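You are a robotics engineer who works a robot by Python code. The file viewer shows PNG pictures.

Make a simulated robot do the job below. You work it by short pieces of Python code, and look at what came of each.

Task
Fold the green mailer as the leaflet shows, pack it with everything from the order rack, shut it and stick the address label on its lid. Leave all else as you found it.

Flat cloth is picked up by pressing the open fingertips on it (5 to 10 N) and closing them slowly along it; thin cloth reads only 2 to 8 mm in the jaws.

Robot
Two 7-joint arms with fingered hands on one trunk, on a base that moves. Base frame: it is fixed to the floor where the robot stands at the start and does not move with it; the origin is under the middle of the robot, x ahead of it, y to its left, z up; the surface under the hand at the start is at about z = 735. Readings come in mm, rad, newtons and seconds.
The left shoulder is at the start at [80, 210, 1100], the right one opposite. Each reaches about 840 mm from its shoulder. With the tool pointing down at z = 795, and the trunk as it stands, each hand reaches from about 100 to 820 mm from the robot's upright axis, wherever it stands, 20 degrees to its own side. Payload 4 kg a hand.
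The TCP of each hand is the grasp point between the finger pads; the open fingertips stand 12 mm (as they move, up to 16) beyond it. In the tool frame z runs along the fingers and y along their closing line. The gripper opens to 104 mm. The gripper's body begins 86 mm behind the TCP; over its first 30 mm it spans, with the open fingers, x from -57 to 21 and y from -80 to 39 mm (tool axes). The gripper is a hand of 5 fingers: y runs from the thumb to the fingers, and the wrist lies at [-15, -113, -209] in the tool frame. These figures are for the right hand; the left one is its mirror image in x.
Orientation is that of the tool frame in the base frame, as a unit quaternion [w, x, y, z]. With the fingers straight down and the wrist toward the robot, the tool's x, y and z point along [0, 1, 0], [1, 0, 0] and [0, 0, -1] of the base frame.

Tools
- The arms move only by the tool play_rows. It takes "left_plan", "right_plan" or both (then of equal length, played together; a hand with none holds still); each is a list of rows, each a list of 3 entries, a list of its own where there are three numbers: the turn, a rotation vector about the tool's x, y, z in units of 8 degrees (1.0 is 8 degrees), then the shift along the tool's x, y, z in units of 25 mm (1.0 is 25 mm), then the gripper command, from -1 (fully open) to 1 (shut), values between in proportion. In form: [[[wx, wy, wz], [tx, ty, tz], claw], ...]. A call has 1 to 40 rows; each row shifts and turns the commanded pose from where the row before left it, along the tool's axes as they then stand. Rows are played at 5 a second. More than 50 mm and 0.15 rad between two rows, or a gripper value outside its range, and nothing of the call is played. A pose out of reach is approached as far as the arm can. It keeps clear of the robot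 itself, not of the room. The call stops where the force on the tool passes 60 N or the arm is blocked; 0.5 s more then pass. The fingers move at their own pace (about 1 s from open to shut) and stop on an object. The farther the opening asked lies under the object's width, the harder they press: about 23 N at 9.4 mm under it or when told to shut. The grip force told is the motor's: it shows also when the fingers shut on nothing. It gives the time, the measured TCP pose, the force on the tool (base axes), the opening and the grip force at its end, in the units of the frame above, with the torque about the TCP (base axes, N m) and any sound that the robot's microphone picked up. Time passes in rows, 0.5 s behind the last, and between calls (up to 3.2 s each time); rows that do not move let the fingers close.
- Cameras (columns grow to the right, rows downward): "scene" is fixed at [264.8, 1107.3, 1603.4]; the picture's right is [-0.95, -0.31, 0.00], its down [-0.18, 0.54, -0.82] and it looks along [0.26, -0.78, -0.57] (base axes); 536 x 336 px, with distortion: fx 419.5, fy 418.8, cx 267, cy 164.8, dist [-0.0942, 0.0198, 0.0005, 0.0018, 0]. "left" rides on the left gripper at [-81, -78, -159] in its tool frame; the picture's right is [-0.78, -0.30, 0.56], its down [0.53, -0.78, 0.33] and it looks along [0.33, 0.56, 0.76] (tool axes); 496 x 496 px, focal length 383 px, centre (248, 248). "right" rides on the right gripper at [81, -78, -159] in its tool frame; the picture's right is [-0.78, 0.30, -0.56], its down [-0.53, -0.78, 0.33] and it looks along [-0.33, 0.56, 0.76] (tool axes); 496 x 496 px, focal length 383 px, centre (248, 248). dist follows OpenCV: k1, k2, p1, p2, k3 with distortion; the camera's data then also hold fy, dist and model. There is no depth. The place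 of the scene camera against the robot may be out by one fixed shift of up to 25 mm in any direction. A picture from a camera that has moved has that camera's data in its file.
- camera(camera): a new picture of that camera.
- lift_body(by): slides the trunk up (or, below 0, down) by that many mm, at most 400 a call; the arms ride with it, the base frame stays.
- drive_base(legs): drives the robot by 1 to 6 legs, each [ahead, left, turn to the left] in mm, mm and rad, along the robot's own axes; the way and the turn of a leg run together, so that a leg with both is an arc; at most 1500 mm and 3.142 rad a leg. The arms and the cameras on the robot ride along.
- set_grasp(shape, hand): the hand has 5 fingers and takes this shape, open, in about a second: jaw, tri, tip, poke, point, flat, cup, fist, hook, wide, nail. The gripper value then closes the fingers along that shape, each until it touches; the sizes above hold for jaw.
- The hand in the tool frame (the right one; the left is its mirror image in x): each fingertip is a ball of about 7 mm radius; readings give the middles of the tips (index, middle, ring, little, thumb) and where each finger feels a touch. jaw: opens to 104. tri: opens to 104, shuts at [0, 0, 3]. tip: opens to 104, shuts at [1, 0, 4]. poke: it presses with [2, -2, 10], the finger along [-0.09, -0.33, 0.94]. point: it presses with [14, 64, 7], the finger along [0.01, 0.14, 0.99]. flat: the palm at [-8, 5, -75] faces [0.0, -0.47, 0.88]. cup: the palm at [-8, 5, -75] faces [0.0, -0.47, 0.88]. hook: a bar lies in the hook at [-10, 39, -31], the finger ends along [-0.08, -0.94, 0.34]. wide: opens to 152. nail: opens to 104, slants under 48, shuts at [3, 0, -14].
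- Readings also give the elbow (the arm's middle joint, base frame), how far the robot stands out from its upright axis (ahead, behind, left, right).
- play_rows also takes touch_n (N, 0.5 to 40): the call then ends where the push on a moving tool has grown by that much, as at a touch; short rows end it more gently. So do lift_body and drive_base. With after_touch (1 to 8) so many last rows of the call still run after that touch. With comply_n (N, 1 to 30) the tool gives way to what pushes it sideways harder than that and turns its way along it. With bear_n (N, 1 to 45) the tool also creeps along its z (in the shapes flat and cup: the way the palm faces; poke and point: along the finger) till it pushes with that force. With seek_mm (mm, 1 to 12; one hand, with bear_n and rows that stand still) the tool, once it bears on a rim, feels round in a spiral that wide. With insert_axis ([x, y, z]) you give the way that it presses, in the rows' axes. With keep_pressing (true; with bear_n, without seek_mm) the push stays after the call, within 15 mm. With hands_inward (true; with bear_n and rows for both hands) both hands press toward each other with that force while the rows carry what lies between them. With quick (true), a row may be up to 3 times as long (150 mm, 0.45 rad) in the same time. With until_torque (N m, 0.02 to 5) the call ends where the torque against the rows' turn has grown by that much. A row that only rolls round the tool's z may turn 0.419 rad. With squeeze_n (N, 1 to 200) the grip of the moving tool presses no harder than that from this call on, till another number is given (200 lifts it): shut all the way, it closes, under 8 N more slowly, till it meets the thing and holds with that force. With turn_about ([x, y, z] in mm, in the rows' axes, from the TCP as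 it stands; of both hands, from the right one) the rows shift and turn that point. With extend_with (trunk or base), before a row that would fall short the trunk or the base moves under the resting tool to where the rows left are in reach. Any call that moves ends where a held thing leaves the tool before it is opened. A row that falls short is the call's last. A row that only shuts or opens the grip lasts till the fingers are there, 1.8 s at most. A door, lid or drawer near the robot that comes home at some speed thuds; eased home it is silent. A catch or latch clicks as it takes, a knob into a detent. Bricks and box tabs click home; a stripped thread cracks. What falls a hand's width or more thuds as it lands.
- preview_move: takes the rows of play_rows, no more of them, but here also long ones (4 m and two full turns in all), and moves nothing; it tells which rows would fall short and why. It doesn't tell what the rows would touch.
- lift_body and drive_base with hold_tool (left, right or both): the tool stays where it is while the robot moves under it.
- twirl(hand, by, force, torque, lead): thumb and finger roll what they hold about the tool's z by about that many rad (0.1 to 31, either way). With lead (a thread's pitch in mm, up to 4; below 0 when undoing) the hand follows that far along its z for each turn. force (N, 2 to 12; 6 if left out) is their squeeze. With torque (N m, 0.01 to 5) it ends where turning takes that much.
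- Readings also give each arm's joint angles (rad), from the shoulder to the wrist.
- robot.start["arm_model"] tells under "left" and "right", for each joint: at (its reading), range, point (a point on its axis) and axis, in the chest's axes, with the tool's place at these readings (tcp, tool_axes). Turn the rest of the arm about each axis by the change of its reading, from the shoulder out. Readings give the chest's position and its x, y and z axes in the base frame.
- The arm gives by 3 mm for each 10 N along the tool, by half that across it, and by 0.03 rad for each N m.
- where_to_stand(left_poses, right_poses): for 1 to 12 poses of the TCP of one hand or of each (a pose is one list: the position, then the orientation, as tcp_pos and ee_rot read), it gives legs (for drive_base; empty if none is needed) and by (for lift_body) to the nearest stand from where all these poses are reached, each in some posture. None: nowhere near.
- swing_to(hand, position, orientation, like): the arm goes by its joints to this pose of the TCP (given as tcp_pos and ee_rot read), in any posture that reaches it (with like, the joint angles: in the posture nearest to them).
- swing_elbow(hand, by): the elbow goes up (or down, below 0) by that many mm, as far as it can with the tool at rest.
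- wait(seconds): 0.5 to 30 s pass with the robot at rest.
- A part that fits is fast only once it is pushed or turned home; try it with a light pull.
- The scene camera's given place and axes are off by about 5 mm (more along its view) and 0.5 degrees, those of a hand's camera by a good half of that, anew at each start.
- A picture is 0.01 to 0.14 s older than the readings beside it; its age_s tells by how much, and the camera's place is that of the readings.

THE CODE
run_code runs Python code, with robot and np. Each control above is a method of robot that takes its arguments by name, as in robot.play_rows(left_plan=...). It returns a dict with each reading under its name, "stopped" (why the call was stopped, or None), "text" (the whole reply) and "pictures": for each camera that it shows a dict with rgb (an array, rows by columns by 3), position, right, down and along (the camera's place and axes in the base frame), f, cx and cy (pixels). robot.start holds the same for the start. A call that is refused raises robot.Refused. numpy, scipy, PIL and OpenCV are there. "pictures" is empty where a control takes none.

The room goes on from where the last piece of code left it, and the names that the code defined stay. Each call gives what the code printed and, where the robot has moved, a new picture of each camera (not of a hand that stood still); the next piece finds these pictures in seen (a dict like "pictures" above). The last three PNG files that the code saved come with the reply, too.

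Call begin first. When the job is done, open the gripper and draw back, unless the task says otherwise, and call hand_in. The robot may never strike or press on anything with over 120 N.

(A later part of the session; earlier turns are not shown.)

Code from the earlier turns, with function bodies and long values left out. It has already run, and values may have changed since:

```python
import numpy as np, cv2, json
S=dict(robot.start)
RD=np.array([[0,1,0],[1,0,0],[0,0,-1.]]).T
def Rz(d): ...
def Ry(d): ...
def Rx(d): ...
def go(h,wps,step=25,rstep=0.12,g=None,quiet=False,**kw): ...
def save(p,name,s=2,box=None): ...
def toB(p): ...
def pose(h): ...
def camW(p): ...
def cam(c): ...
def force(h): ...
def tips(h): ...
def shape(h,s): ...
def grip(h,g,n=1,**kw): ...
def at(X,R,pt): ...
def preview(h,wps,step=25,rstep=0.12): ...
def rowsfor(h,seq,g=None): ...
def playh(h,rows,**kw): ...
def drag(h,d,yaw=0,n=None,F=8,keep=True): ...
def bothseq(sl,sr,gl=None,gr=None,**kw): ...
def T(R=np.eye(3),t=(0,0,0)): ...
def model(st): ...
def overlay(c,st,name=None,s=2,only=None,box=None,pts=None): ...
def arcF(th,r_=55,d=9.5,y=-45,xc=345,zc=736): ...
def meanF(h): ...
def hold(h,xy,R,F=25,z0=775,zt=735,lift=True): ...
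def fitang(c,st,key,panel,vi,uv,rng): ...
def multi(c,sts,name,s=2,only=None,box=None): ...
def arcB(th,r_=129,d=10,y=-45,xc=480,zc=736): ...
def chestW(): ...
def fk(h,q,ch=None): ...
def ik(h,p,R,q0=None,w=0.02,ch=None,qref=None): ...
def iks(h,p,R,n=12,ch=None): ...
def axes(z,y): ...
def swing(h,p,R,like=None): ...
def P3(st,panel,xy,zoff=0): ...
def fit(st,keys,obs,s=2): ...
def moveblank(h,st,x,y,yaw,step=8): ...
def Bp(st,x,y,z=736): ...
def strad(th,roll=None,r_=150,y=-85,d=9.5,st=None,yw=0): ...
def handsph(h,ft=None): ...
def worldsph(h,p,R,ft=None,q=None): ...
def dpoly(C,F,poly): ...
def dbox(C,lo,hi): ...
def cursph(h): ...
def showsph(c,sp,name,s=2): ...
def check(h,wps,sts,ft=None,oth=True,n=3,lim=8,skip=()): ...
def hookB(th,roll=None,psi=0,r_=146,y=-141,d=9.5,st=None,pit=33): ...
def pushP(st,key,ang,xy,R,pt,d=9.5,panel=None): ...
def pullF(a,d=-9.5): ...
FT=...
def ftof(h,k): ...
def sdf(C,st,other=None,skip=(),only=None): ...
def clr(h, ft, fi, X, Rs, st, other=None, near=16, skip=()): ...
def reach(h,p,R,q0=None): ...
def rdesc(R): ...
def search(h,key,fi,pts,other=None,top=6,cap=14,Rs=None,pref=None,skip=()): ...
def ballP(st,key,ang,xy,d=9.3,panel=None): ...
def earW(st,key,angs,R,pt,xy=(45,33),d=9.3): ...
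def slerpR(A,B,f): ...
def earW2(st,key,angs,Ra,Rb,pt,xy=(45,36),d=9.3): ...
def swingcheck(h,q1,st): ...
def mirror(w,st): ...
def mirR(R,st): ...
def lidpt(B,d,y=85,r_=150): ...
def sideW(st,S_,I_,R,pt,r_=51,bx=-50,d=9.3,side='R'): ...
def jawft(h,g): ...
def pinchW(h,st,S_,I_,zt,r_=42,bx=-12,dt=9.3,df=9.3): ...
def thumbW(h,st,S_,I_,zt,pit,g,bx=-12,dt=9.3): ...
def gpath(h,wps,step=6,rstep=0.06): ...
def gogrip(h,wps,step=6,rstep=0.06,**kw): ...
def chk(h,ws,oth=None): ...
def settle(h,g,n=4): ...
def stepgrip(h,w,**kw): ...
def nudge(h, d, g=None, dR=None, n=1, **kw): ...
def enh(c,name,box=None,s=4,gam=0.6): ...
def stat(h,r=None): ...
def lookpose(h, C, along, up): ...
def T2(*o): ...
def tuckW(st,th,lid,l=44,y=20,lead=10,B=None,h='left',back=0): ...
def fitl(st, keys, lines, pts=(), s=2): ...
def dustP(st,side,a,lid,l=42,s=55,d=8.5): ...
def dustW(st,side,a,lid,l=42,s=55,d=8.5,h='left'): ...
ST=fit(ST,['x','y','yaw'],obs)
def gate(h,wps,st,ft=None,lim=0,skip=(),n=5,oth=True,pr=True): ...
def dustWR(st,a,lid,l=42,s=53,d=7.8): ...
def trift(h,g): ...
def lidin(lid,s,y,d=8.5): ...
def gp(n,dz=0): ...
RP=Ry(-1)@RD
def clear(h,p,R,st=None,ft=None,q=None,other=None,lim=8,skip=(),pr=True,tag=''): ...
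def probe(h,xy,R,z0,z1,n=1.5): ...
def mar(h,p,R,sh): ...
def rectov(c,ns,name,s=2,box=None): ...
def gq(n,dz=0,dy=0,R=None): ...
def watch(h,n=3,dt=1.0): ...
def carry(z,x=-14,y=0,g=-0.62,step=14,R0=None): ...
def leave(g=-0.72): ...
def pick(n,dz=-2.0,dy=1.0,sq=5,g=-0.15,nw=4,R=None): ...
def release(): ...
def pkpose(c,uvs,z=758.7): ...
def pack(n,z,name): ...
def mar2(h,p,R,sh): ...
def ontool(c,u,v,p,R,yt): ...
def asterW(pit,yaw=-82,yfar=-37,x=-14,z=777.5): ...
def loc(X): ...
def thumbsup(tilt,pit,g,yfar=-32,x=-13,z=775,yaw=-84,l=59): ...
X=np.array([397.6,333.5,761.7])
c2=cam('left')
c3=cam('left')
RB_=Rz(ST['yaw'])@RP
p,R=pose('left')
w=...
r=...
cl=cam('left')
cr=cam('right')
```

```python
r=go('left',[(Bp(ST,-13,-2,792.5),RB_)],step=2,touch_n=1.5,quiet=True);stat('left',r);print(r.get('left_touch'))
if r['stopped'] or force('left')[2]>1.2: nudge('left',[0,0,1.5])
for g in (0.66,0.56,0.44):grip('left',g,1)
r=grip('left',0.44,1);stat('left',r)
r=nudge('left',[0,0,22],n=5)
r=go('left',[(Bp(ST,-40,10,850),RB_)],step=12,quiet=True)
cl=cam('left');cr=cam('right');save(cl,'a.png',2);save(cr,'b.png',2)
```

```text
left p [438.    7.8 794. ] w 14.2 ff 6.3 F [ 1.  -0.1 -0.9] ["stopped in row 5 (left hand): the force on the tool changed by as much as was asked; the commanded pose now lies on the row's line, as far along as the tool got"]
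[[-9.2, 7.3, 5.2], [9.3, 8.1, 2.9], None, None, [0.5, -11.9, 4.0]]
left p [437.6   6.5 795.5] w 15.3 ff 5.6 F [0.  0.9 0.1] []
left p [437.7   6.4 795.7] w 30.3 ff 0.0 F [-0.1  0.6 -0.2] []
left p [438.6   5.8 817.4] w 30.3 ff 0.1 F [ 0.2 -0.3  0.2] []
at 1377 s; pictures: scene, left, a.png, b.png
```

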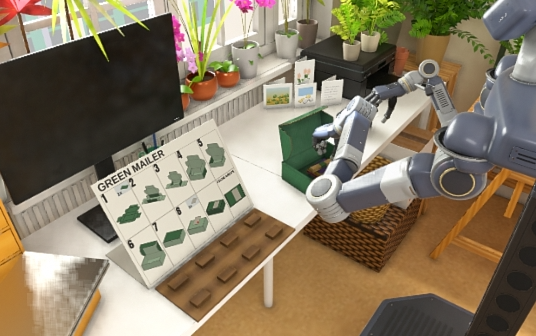

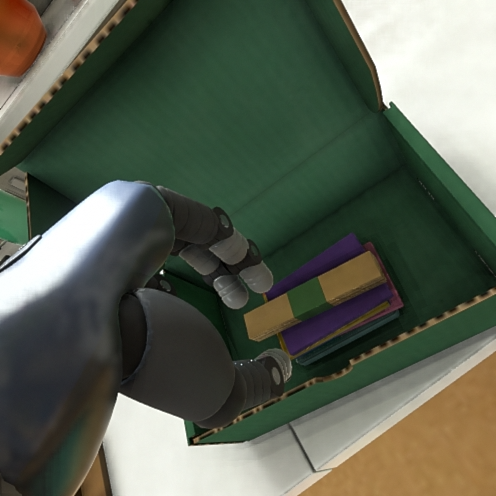

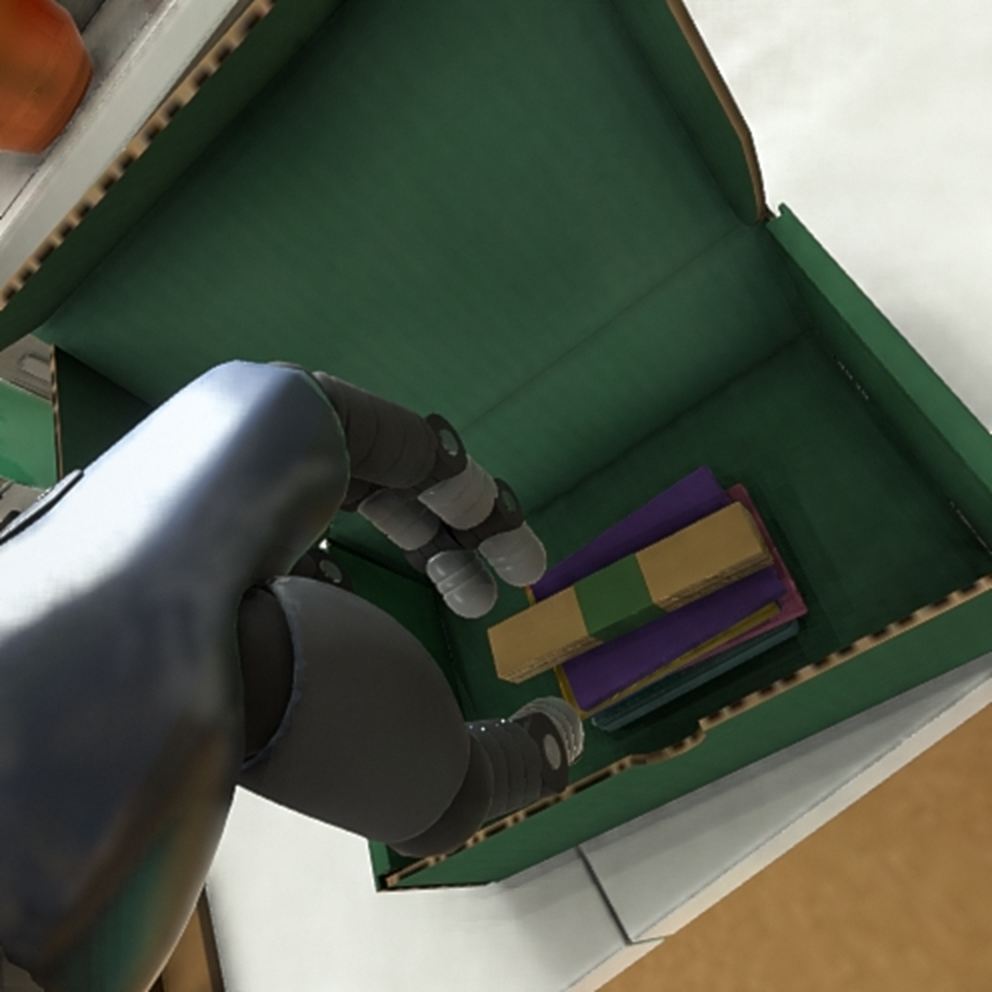

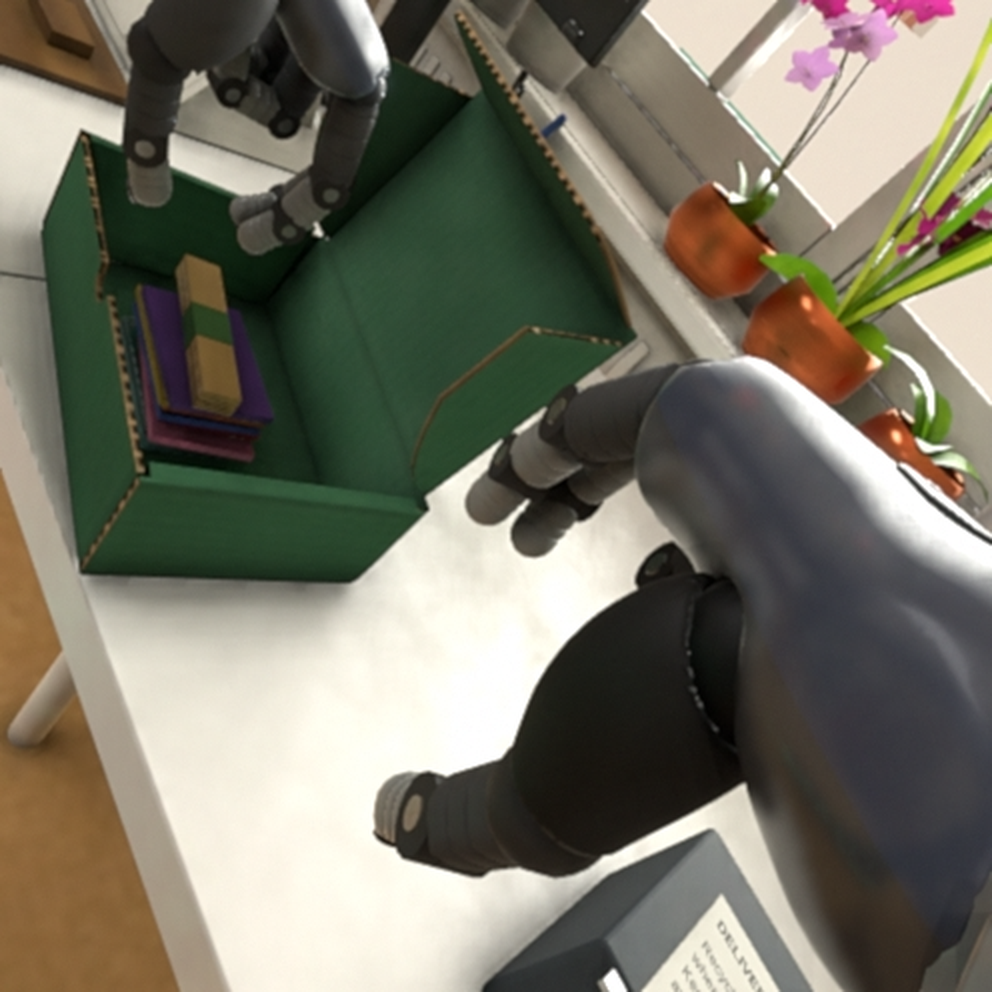

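```python
p_,R_=lookpose('left',Bp(ST,-230,90,1020),Bp(ST,40,-30,840)-Bp(ST,-230,90,1020),[0.3,-0.6,1]);print(p_,rdesc(R_))
w=[(Bp(ST,-90,90,880),Rz(-30)@Ry(-25)@RD)]
check('left',w,ST,ft=trift('left',0.44))
if gate('left',w,ST,ft=trift('left',0.44),lim=3):r=go('left',w,step=20,quiet=True);stat('left',r)
cl=cam('left');cr=cam('right')
overlay(cl,ST,s=2).save('a.png');overlay(cr,ST,s=2).save('b.png')
```

```text
[367.1  61.6 890.5] z=[0.07, -0.6, -0.79] y=[0.78, -0.46, 0.42]
0 [381.9 112.3 880. ] err 0 mar 0.47 clear
gate ok {}
left p [382.1 113.6 881. ] w 30.3 ff 0.1 F [ 0.3  0.3 -0.8] []
at 1379 s; pictures: scene, left, a.png, b.png
```

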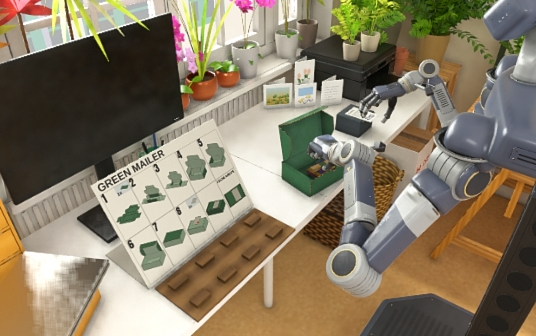

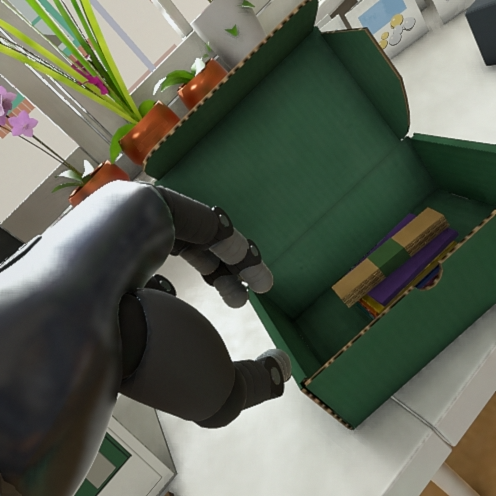

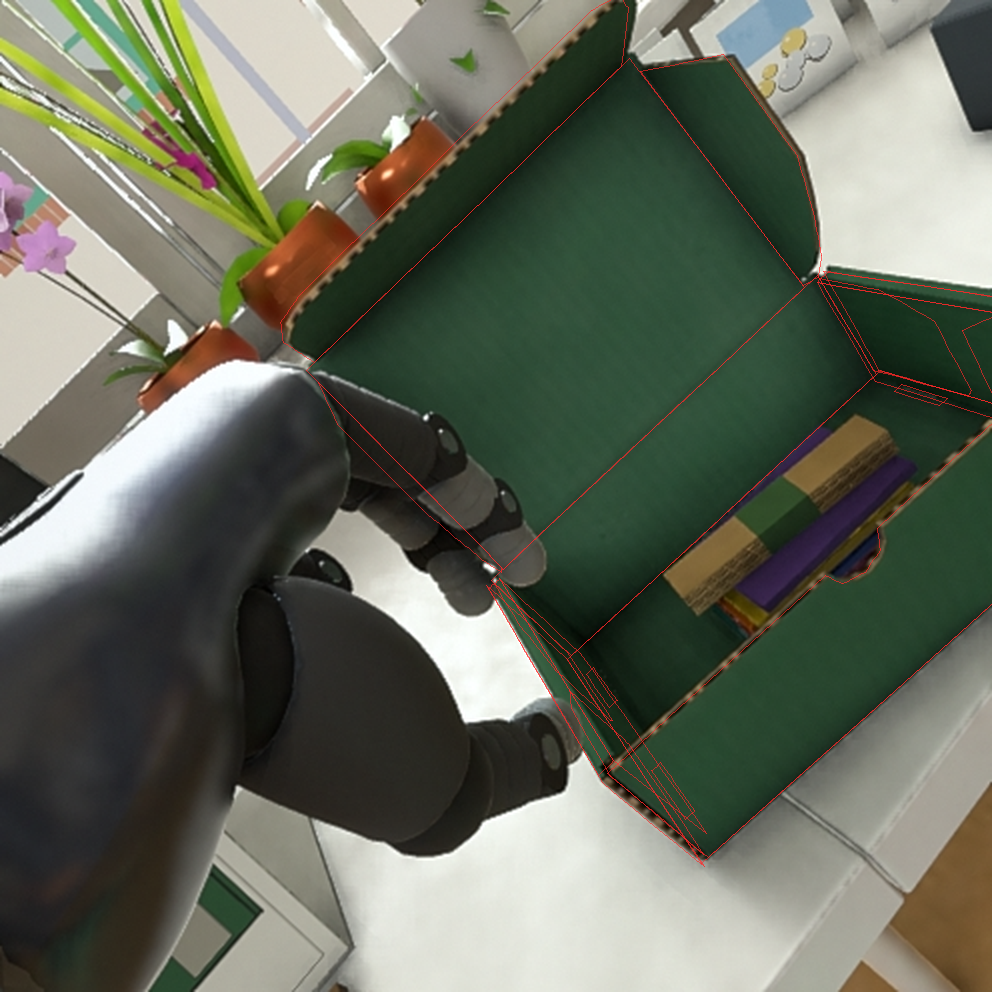

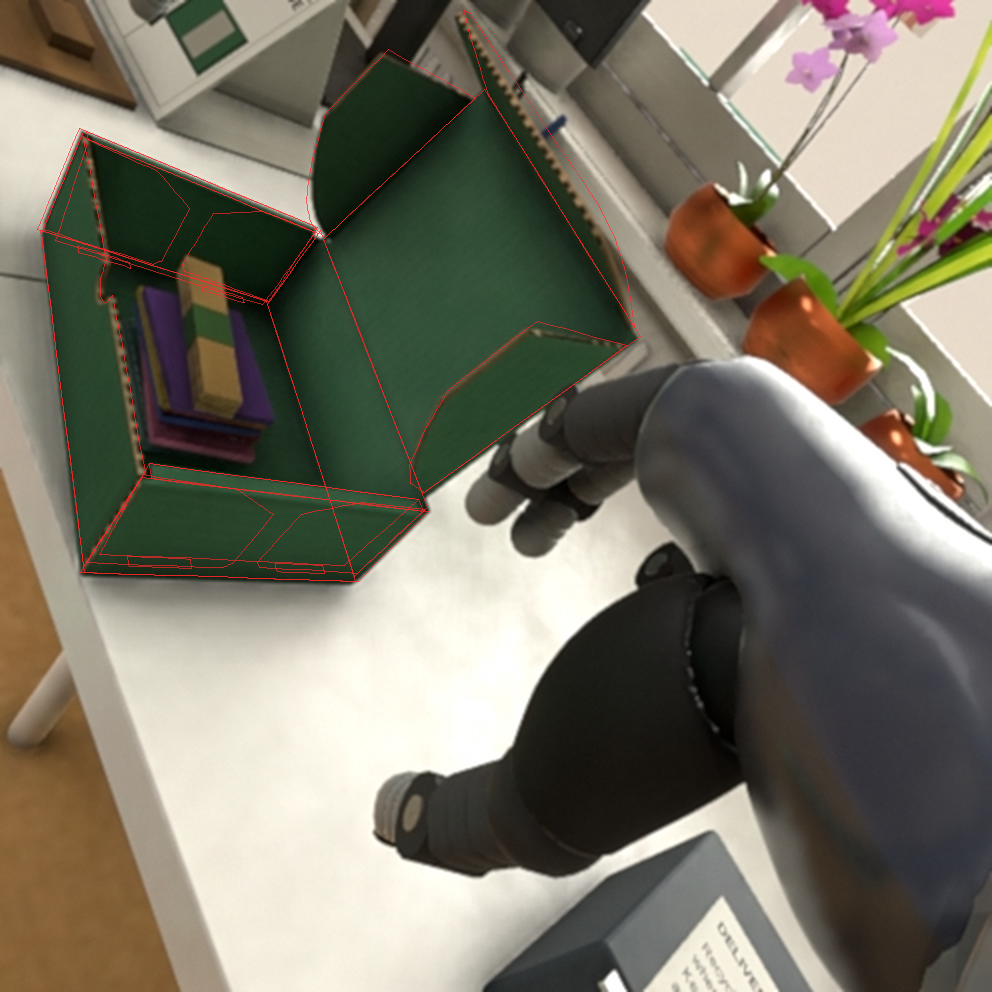

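```python
ST['tuck']=74;ST['lid']=-11;ST['DL']=89
r=shape('right','wide');print(np.round(S['right_fingertips'],1),S['right_width'])
FT['wide-1']=np.array(S['right_fingertips'])
c1=cam('right')
r=grip('right',-0.78,3);print(np.round(S['right_fingertips'],1),S['right_width'])
FT['wide-.78']=np.array(S['right_fingertips'])
c2=cam('right');save(c1,'a.png',2);save(c2,'b.png',2)
cs=cam('scene');save(cs,'c.png',6,(330,40,470,150))
```

```text
[[  6.3  81.6 -14. ]
 [-10.6  80.8 -11.6]
 [-28.9  78.9 -14.2]
 [-45.7  69.4 -28.6]
 [ -0.3 -82.6 -12.7]] 149.0
[[  5.9  72.9  -6.9]
 [-10.4  74.8  -6. ]
 [-28.1  75.5  -9.8]
 [-44.2  71.2 -30. ]
 [  0.1 -73.8  -6.6]] 134.6
at 1381 s; pictures: scene, right, a.png, b.png, c.png
```

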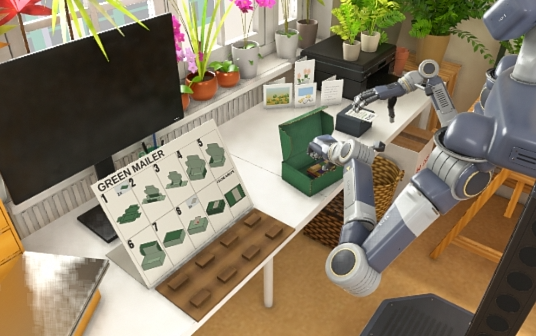

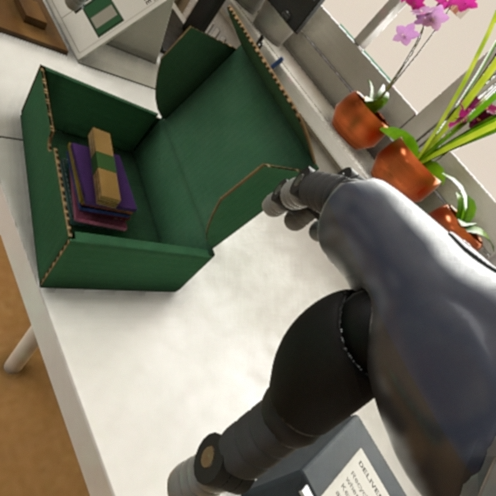

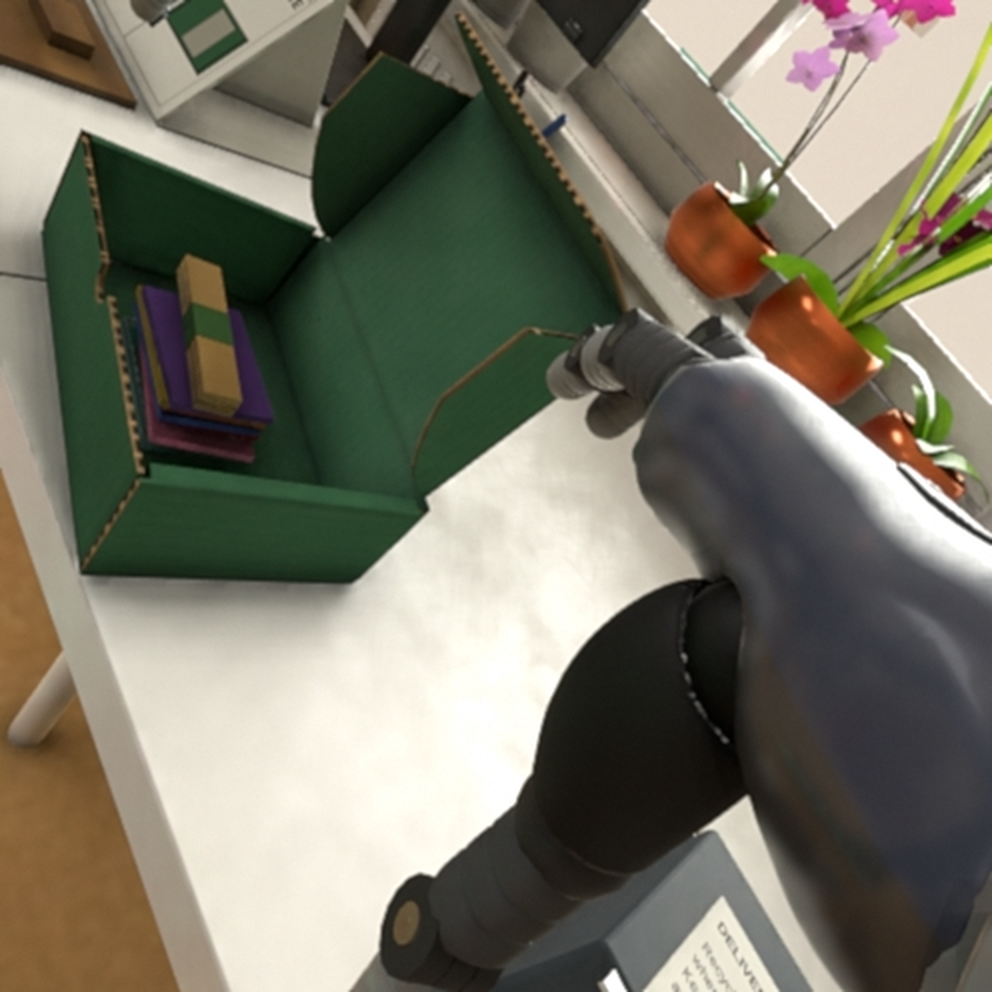

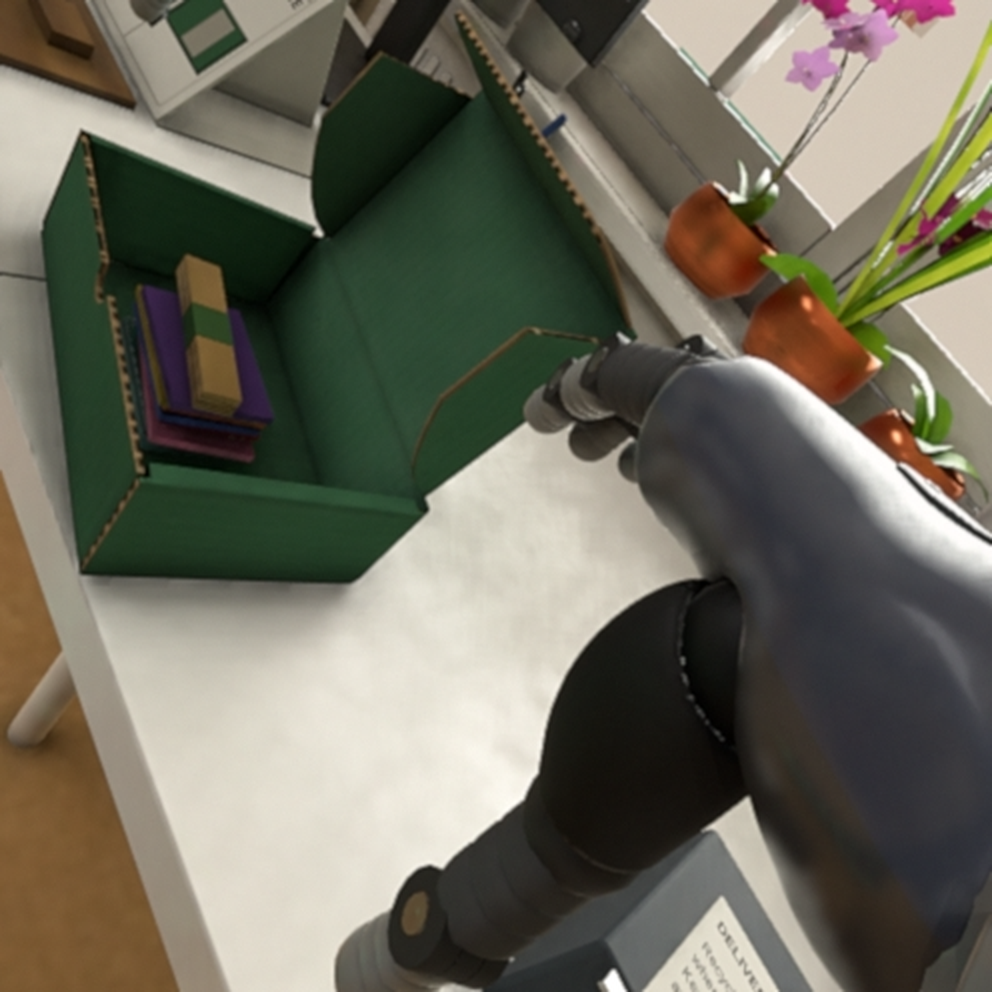

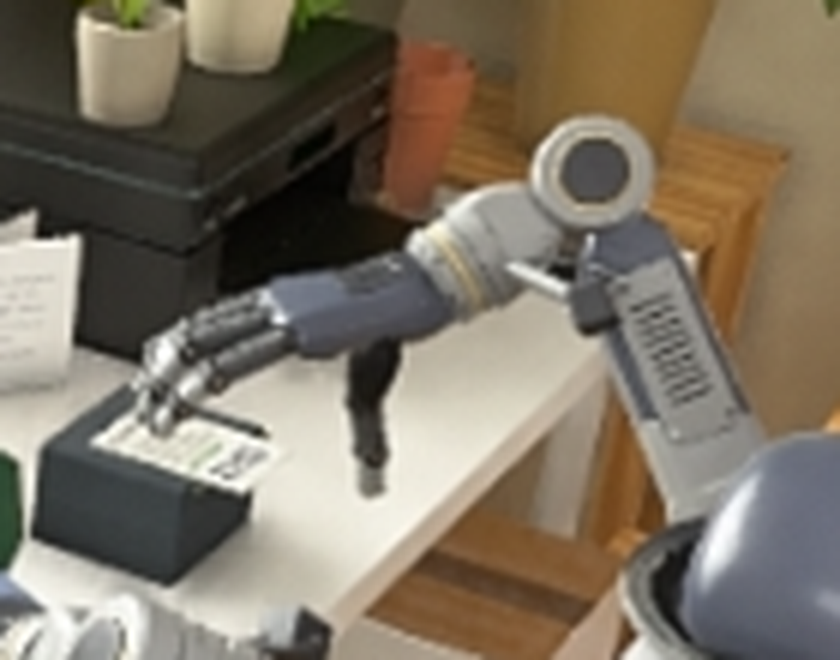

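```python
def holdR(tilt=62,rot=3,yy=-100,zz=782,xx=0.5,back=0):
    t=np.radians(tilt);z=np.array([0,np.sin(t),-np.cos(t)]);y=np.array([1.,0,0]);Rl=np.stack([np.cross(y,z),y,z],1)
    R=Rz(ST['yaw'])@Rl@Rx(rot)
    p,_=at(Bp(ST,xx,yy,zz),R,[0,0,-9]);return p-R[:,2]*back,R
for tilt in (45,55,62,70):
    p_,R_=holdR(tilt);s_=reach('right',p_,R_,None)
    s2=ik('right',p_,R_,S['right_joint angles'],qref=np.array(S['right_joint angles']))
    print(tilt,np.round(p_),None if s_ is None else (round(s_[4],2),np.round(s_[0],2)),round(s2[1],1),round(s2[4],2),np.round(s2[0],2))
    print(np.array([loc(p_+R_@t) for t in FT['wide-.78']]).tolist())
    clear('right',p_,R_,ST,FT['wide-1'],s2[0],None,8)
print(np.round(S['right_joint angles'],2))
def lidpt(st,phi,a,y,d=10.0):
    s_=dict(st,lid=180-st['B']-phi);return (model(s_)[0]['lid']@np.array([129-a,y,-d,1.]))[:3],s_
def fingW(st,phi,a,y,pit,g,yw=0,d=10.0):
    X,s_=lidpt(st,phi,a,y,d);R=Rz(st['yaw']+yw)@Ry(-pit)@RD;ft=trift('left',g);return at(X,R,(ft[0]+ft[1])/2),s_
print(loc(lidpt(ST,103,15,0)[0]),loc(lidpt(ST,26,35,0)[0]))
q=S['left_joint angles']
for phi,a,pit in [(110,15,8),(103,15,8),(90,15,8),(75,15,10),(60,15,10),(45,18,10),(33,20,8)]:
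    (p_,R_),s_=fingW(ST,phi,a,-35,pit,-0.6);s_['lid']=max(s_['lid'],-11);k=ik('left',p_,R_,q,qref=np.array(q));q=k[0]
    print(phi,np.round(p_),round(k[1],1),round(k[4],2),np.round(q,2),end=' ');clear('left',p_,R_,s_,trift('left',-0.6),q,worldsph('right',*holdR(62),FT['wide-.78']),12)
```

```text
45 [433. -86. 776.] (np.float64(0.9), array([ 0.7,  0.3, -0.6,  1.6,  0.8, -1.1,  0.3])) 0.0 0.87 [ 0.6  0.2 -0.4  1.6  0.8 -1.1  0.3]
[[73.2, -91.6, 782.0], [75.0, -102.5, 769.8], [75.9, -117.6, 759.9], [72.7, -143.4, 762.9], [-73.3, -101.0, 783.1]]
 F/thumb3:4 F/thumb2:5 B/middle3:4 B/index3:4 B/index2:5 FR/thumb3:4 FR/thumb2:5 BR/middle3:4 BR/index2:5 BR/index3:5 lid/index2:8 lid/index3:8 DR/index2:8 SR/thumb3:2 SR/thumb2:2 SR/middle3:4 bR/thumb2:4 bR/thumb3:5 bR/index2:8
55 [433. -85. 777.] (np.float64(0.93), array([ 0.7,  0.2, -0.5,  1.6,  1. , -1.1,  0.2])) 0.0 0.91 [ 0.6  0.2 -0.4  1.6  1.  -1.1  0.2]
[[73.2, -91.8, 783.4], [75.0, -100.3, 769.5], [75.9, -113.5, 757.2], [72.7, -139.5, 755.7], [-73.3, -101.1, 782.9]]
 F/thumb3:5 F/thumb2:8 B/middle3:4 B/index3:4 B/index2:5 FR/thumb3:5 FR/thumb2:8 BR/middle3:4 BR/index3:5 BR/index2:5 SR/thumb3:3 SR/middle3:4 SR/thumb2:4 bR/thumb2:7 bR/thumb3:8
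62 [434. -84. 778.] (np.float64(0.94), array([ 0.7,  0.2, -0.4,  1.5,  1.1, -1.1,  0.1])) 0.0 0.93 [ 0.6  0.2 -0.4  1.5  1.1 -1.1  0.1]
[[73.2, -92.0, 784.4], [75.0, -98.8, 769.6], [75.9, -110.4, 755.7], [72.7, -136.0, 751.1], [-73.3, -101.2, 782.8]]
 table/little3:6 F/thumb3:6 B/middle3:4 B/index3:4 B/index2:6 FR/thumb3:6 BR/middle3:4 BR/index3:5 BR/index2:6 SR/thumb3:3 SR/ring3:4 SR/middle3:4
70 [434. -84. 779.] (np.float64(0.94), array([ 0.7,  0.2, -0.4,  1.4,  1.3, -1.1, -0. ])) 0.0 0.93 [ 0.6  0.2 -0.3  1.4  1.3 -1.1 -0. ]
[[73.2, -92.4, 785.5], [75.0, -97.1, 769.9], [75.9, -106.6, 754.5], [72.7, -131.3, 746.4], [-73.3, -101.3, 782.6]]
 table/little3:1 table/little2:4 F/thumb3:6 B/middle3:4 B/ring3:4 B/index3:4 FR/thumb3:6 BR/ring3:4 BR/middle3:4 BR/index3:5 SR/ring3:2 SR/thumb3:4 SR/middle3:5
[ 0.8  0.5 -0.3  1.8  1.1 -1.7 -0.8]
[104.7  -0.  909.8] [-10.8  -0.  851.2]
110 [513. -42. 902.] 0.0 0.72 [-0.   1.3 -1.2  1.2  0.6 -1.3  1. ]  lid/ring2:7 lid/ring1:7 lid/index2:11 tuck/ring2:-10 tuck/ring3:-9 tuck/ring1:-8
103 [500. -39. 907.] 0.0 0.68 [-0.   1.3 -1.2  1.2  0.6 -1.3  1. ]  lid/index2:-1 lid/index3:0 lid/middle3:1 tuck/ring2:-10 tuck/ring1:-10 tuck/little2:-7
90 [475. -34. 912.] 0.0 0.63 [ 0.   1.3 -1.3  1.4  0.6 -1.4  1.1]  lid/index3:1 lid/middle3:1 lid/index2:3 tuck/ring2:-1 tuck/ring3:0 tuck/ring1:0
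75 [446. -28. 909.] 0.0 0.6 [ 0.1  1.4 -1.4  1.5  0.6 -1.4  1.2]  lid/middle3:1 lid/index3:1 lid/index2:6 tuck/index2:6 tuck/index3:6 tuck/middle3:8
60 [418. -22. 900.] 0.0 0.57 [ 0.1  1.4 -1.5  1.6  0.6 -1.4  1.3]  lid/middle3:1 lid/index3:1 lid/index2:9 tuck/index3:8 tuck/index2:9 tuck/middle3:9
45 [396. -18. 882.] 0.0 0.55 [ 0.1  1.3 -1.5  1.7  0.6 -1.5  1.4]  lid/middle3:1 lid/index3:1 lid/index2:11 tuck/index3:11 tuck/middle3:12
33 [381. -15. 866.] 0.0 0.55 [ 0.1  1.3 -1.6  1.7  0.6 -1.5  1.4]  lid/middle3:1 lid/index3:1
at 1381 s; pictures: none, as the robot has not moved
```

```python
grip('right',-1,3,squeeze_n=12)
w=[holdR(55,3,-100,779,0.8,90),holdR(55,3,-100,779,0.8,32)]
check('right',w,ST,ft=FT['wide-1'])
if gate('right',w,ST,ft=FT['wide-1'],lim=3):
    r=go('right',w,step=15,touch_n=4,quiet=True);stat('right',r)
print(np.array([loc(t) for t in tips('right')]).tolist())
cr=cam('right');cl=cam('left');overlay(cr,ST,s=2).save('b.png');overlay(cl,ST,s=2).save('a.png')
print(np.round(jawft('left',-0.6),1),np.round(jawft('left',0.1),1))
```

```text
0 [ 423.5 -157.9  825.4] err 0 mar 0.74 clear
1 [ 430.1 -110.8  792.2] err 0 mar 0.86 clear
gate ok {}
right p [ 430.2 -110.6  793.8] w 151.7 ff 0.1 F [0.1 0.5 0.3] []
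[[84.7, -123.6, 804.2], [85.9, -132.3, 790.3], [85.5, -145.1, 778.0], [82.4, -172.7, 776.4], [-80.2, -134.3, 804.4]]
[[ -6.   47.8   3.8]
 [ 11.   48.6   4.6]
 [ 27.8  49.6   0.6]
 [ 42.8  47.6 -17.6]
 [ -0.  -49.6   2.2]] [[ -6.   30.    4.5]
 [ 11.   30.4   5. ]
 [ 27.4  31.4   1. ]
 [ 42.4  31.2 -15.2]
 [ -0.  -31.4   2.6]]
at 1389 s; pictures: scene, right, b.png, a.png
```

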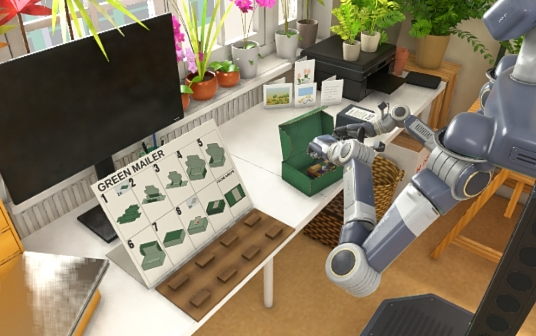

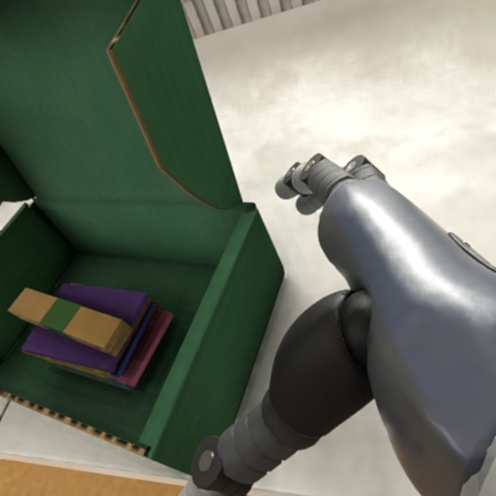

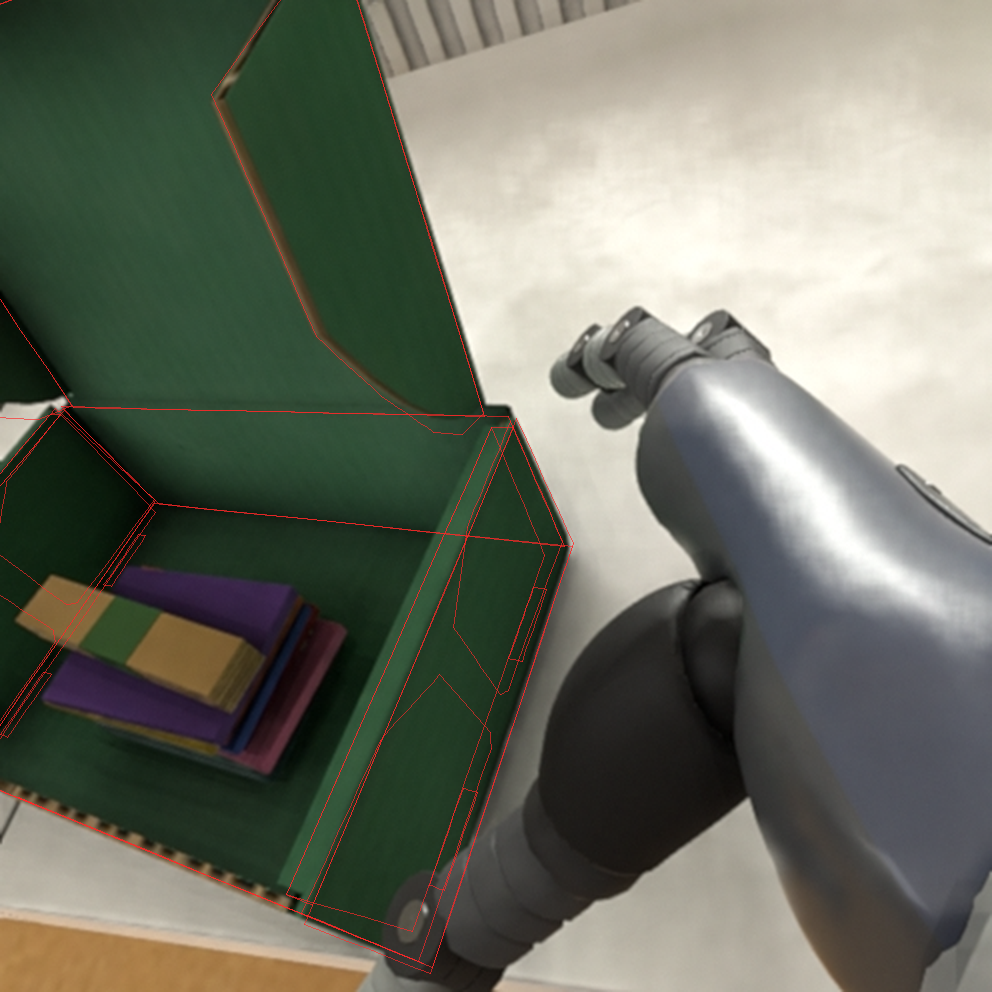

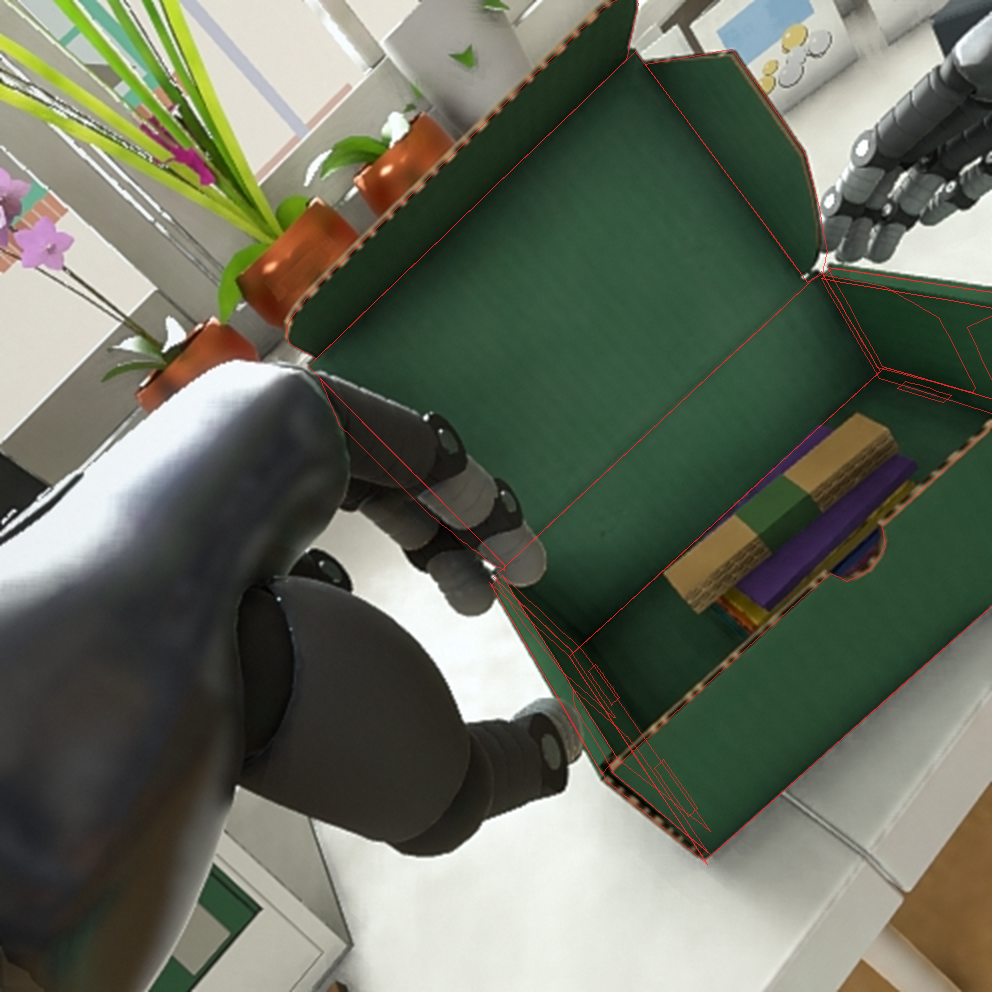

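```python
r=go('right',[holdR(55,3,-100,779,-1.0,24),holdR(55,3,-99,779,-1.0,0)],step=4,touch_n=2,quiet=True);stat('right',r);print(r.get('right_touch'))
print(np.array([loc(t) for t in tips('right')]).tolist())
cr=cam('right');cl=cam('left');overlay(cr,ST,s=2).save('b.png');overlay(cl,ST,s=2).save('a.png')
```

```text
right p [432.3 -84.6 773.3] w 151.7 ff 0.0 F [-0.3 -0.4  0.1] []
[[10.7, 74.0, -26.1], None, None, None, [3.3, -67.9, -17.9]]
[[82.7, -97.0, 784.2], [82.7, -106.7, 770.1], [82.2, -119.5, 757.8], [79.1, -147.1, 756.2], [-84.1, -108.5, 785.0]]
at 1392 s; pictures: scene, right, b.png, a.png
```

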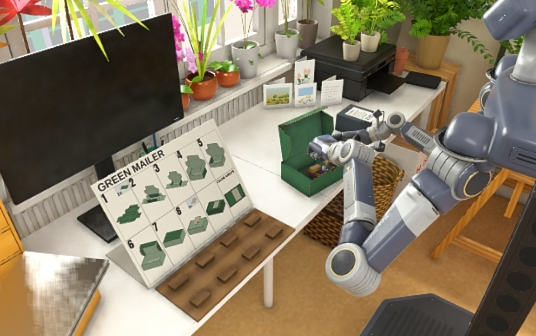

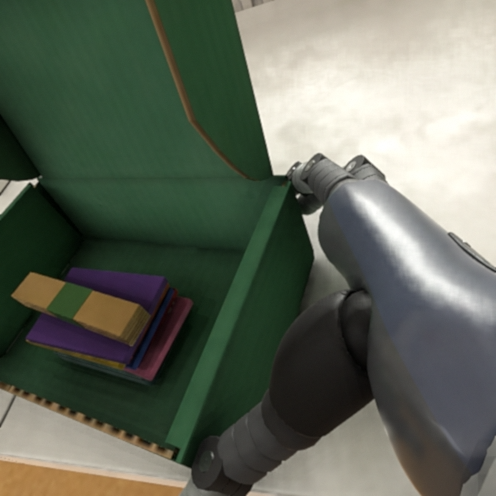

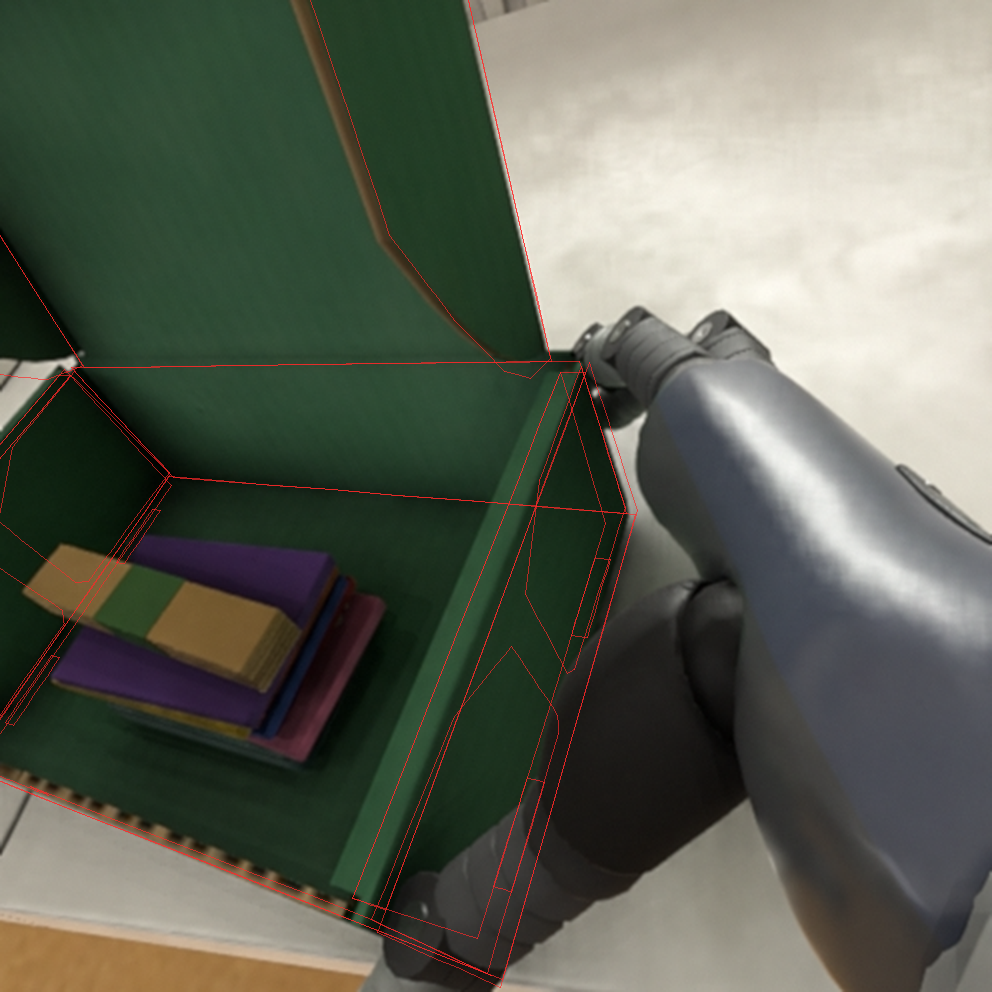

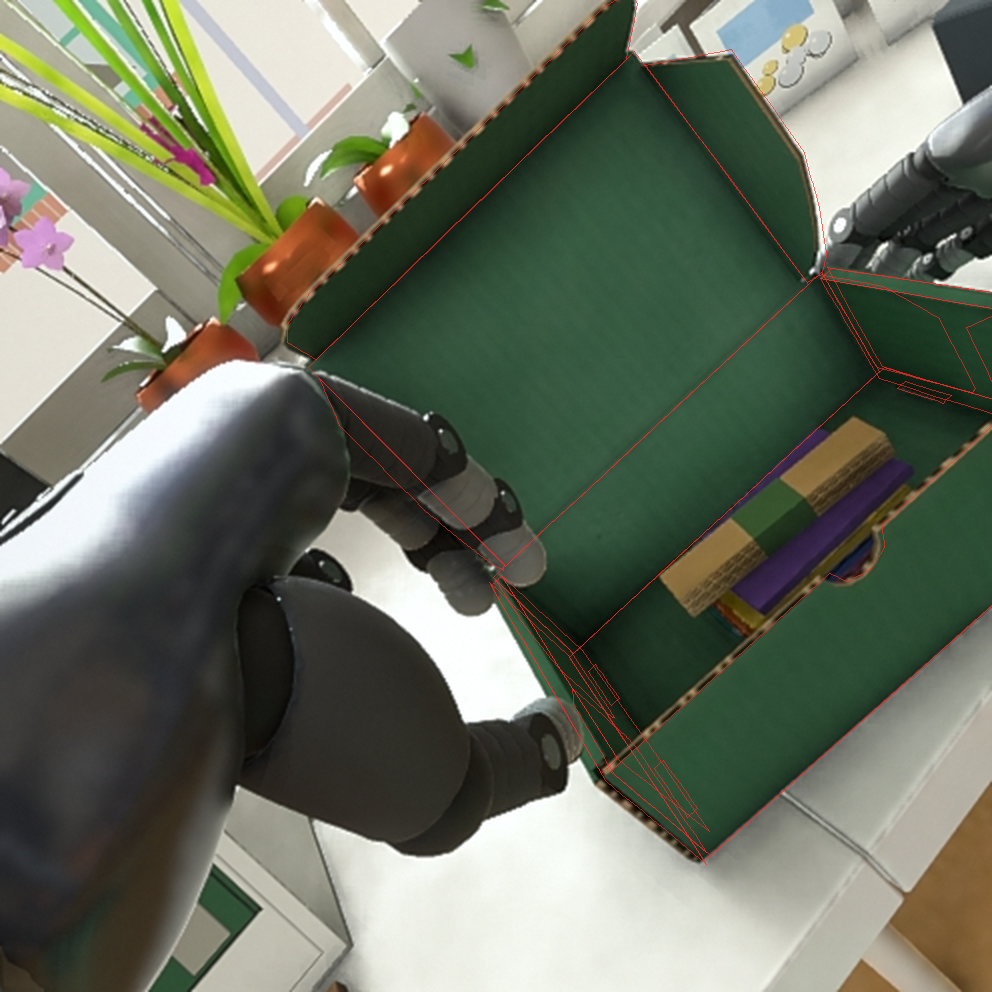

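```python
p,R=pose('right')
r=go('right',[(p-R[:,2]*30,R),(p-R[:,2]*70+[0,0,15],R)],step=6,quiet=True);stat('right',r)
shape('right','jaw');r=grip('right',0.2,3,squeeze_n=200);print(np.round(S['right_fingertips'],1));FJ=np.array(S['right_fingertips'])
def pressR(x=-33,y=-106,z=811,pit=50,yw=0):
    R=Rz(ST['yaw']+90+yw)@Ry(-pit)@RD;return at(Bp(ST,x,y,z),R,(FJ[0]+FJ[1])/2)
w=[pressR(y=-135,z=850),pressR(y=-110,z=826)]
check('right',w+[pressR()],ST,ft=FJ)
if gate('right',w,ST,ft=FJ,lim=3):
    r=go('right',w,step=10,touch_n=3,quiet=True);stat('right',r)
print(np.array([loc(t) for t in tips('right')]).tolist())
cr=cam('right');cl=cam('left');overlay(cr,ST,s=2).save('b.png');overlay(cl,ST,s=2).save('a.png')
```

```text
right p [ 424.9 -140.5  828.7] w 151.7 ff 0.1 F [-0.1 -0.8  0.7] []
[[  5.8  28.4   4.6]
 [-10.8  28.    4. ]
 [-27.3  27.2  -0.2]
 [-42.6  30.5 -12.5]
 [  0.9 -28.3   3.4]]
0 [ 385.8 -140.1  831.2] err 0 mar 0.38 clear
1 [ 390.8 -115.6  807.2] err 0 mar 0.44 clear
2 [ 391.6 -111.7  792.2] err 0 mar 0.44 SR/index3:1 SR/middle3:1 bR/index3:1 bR/middle3:1 IR/index3:2 IR/middle3:2 FR/index3:4 FR/middle3:6 SR/ring3:3 bR/ring3:3 IR/ring3:6
gate ok {}
right p [ 390.5 -114.5  806.2] w 41.8 ff 0.0 F [-0.5 -1.   0.4] []
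[[-41.7, -108.6, 825.0], [-25.1, -109.3, 825.0], [-7.4, -112.8, 827.5], [6.7, -120.4, 837.5], [-36.3, -147.1, 782.1]]
at 1403 s; pictures: scene, right, b.png, a.png
```

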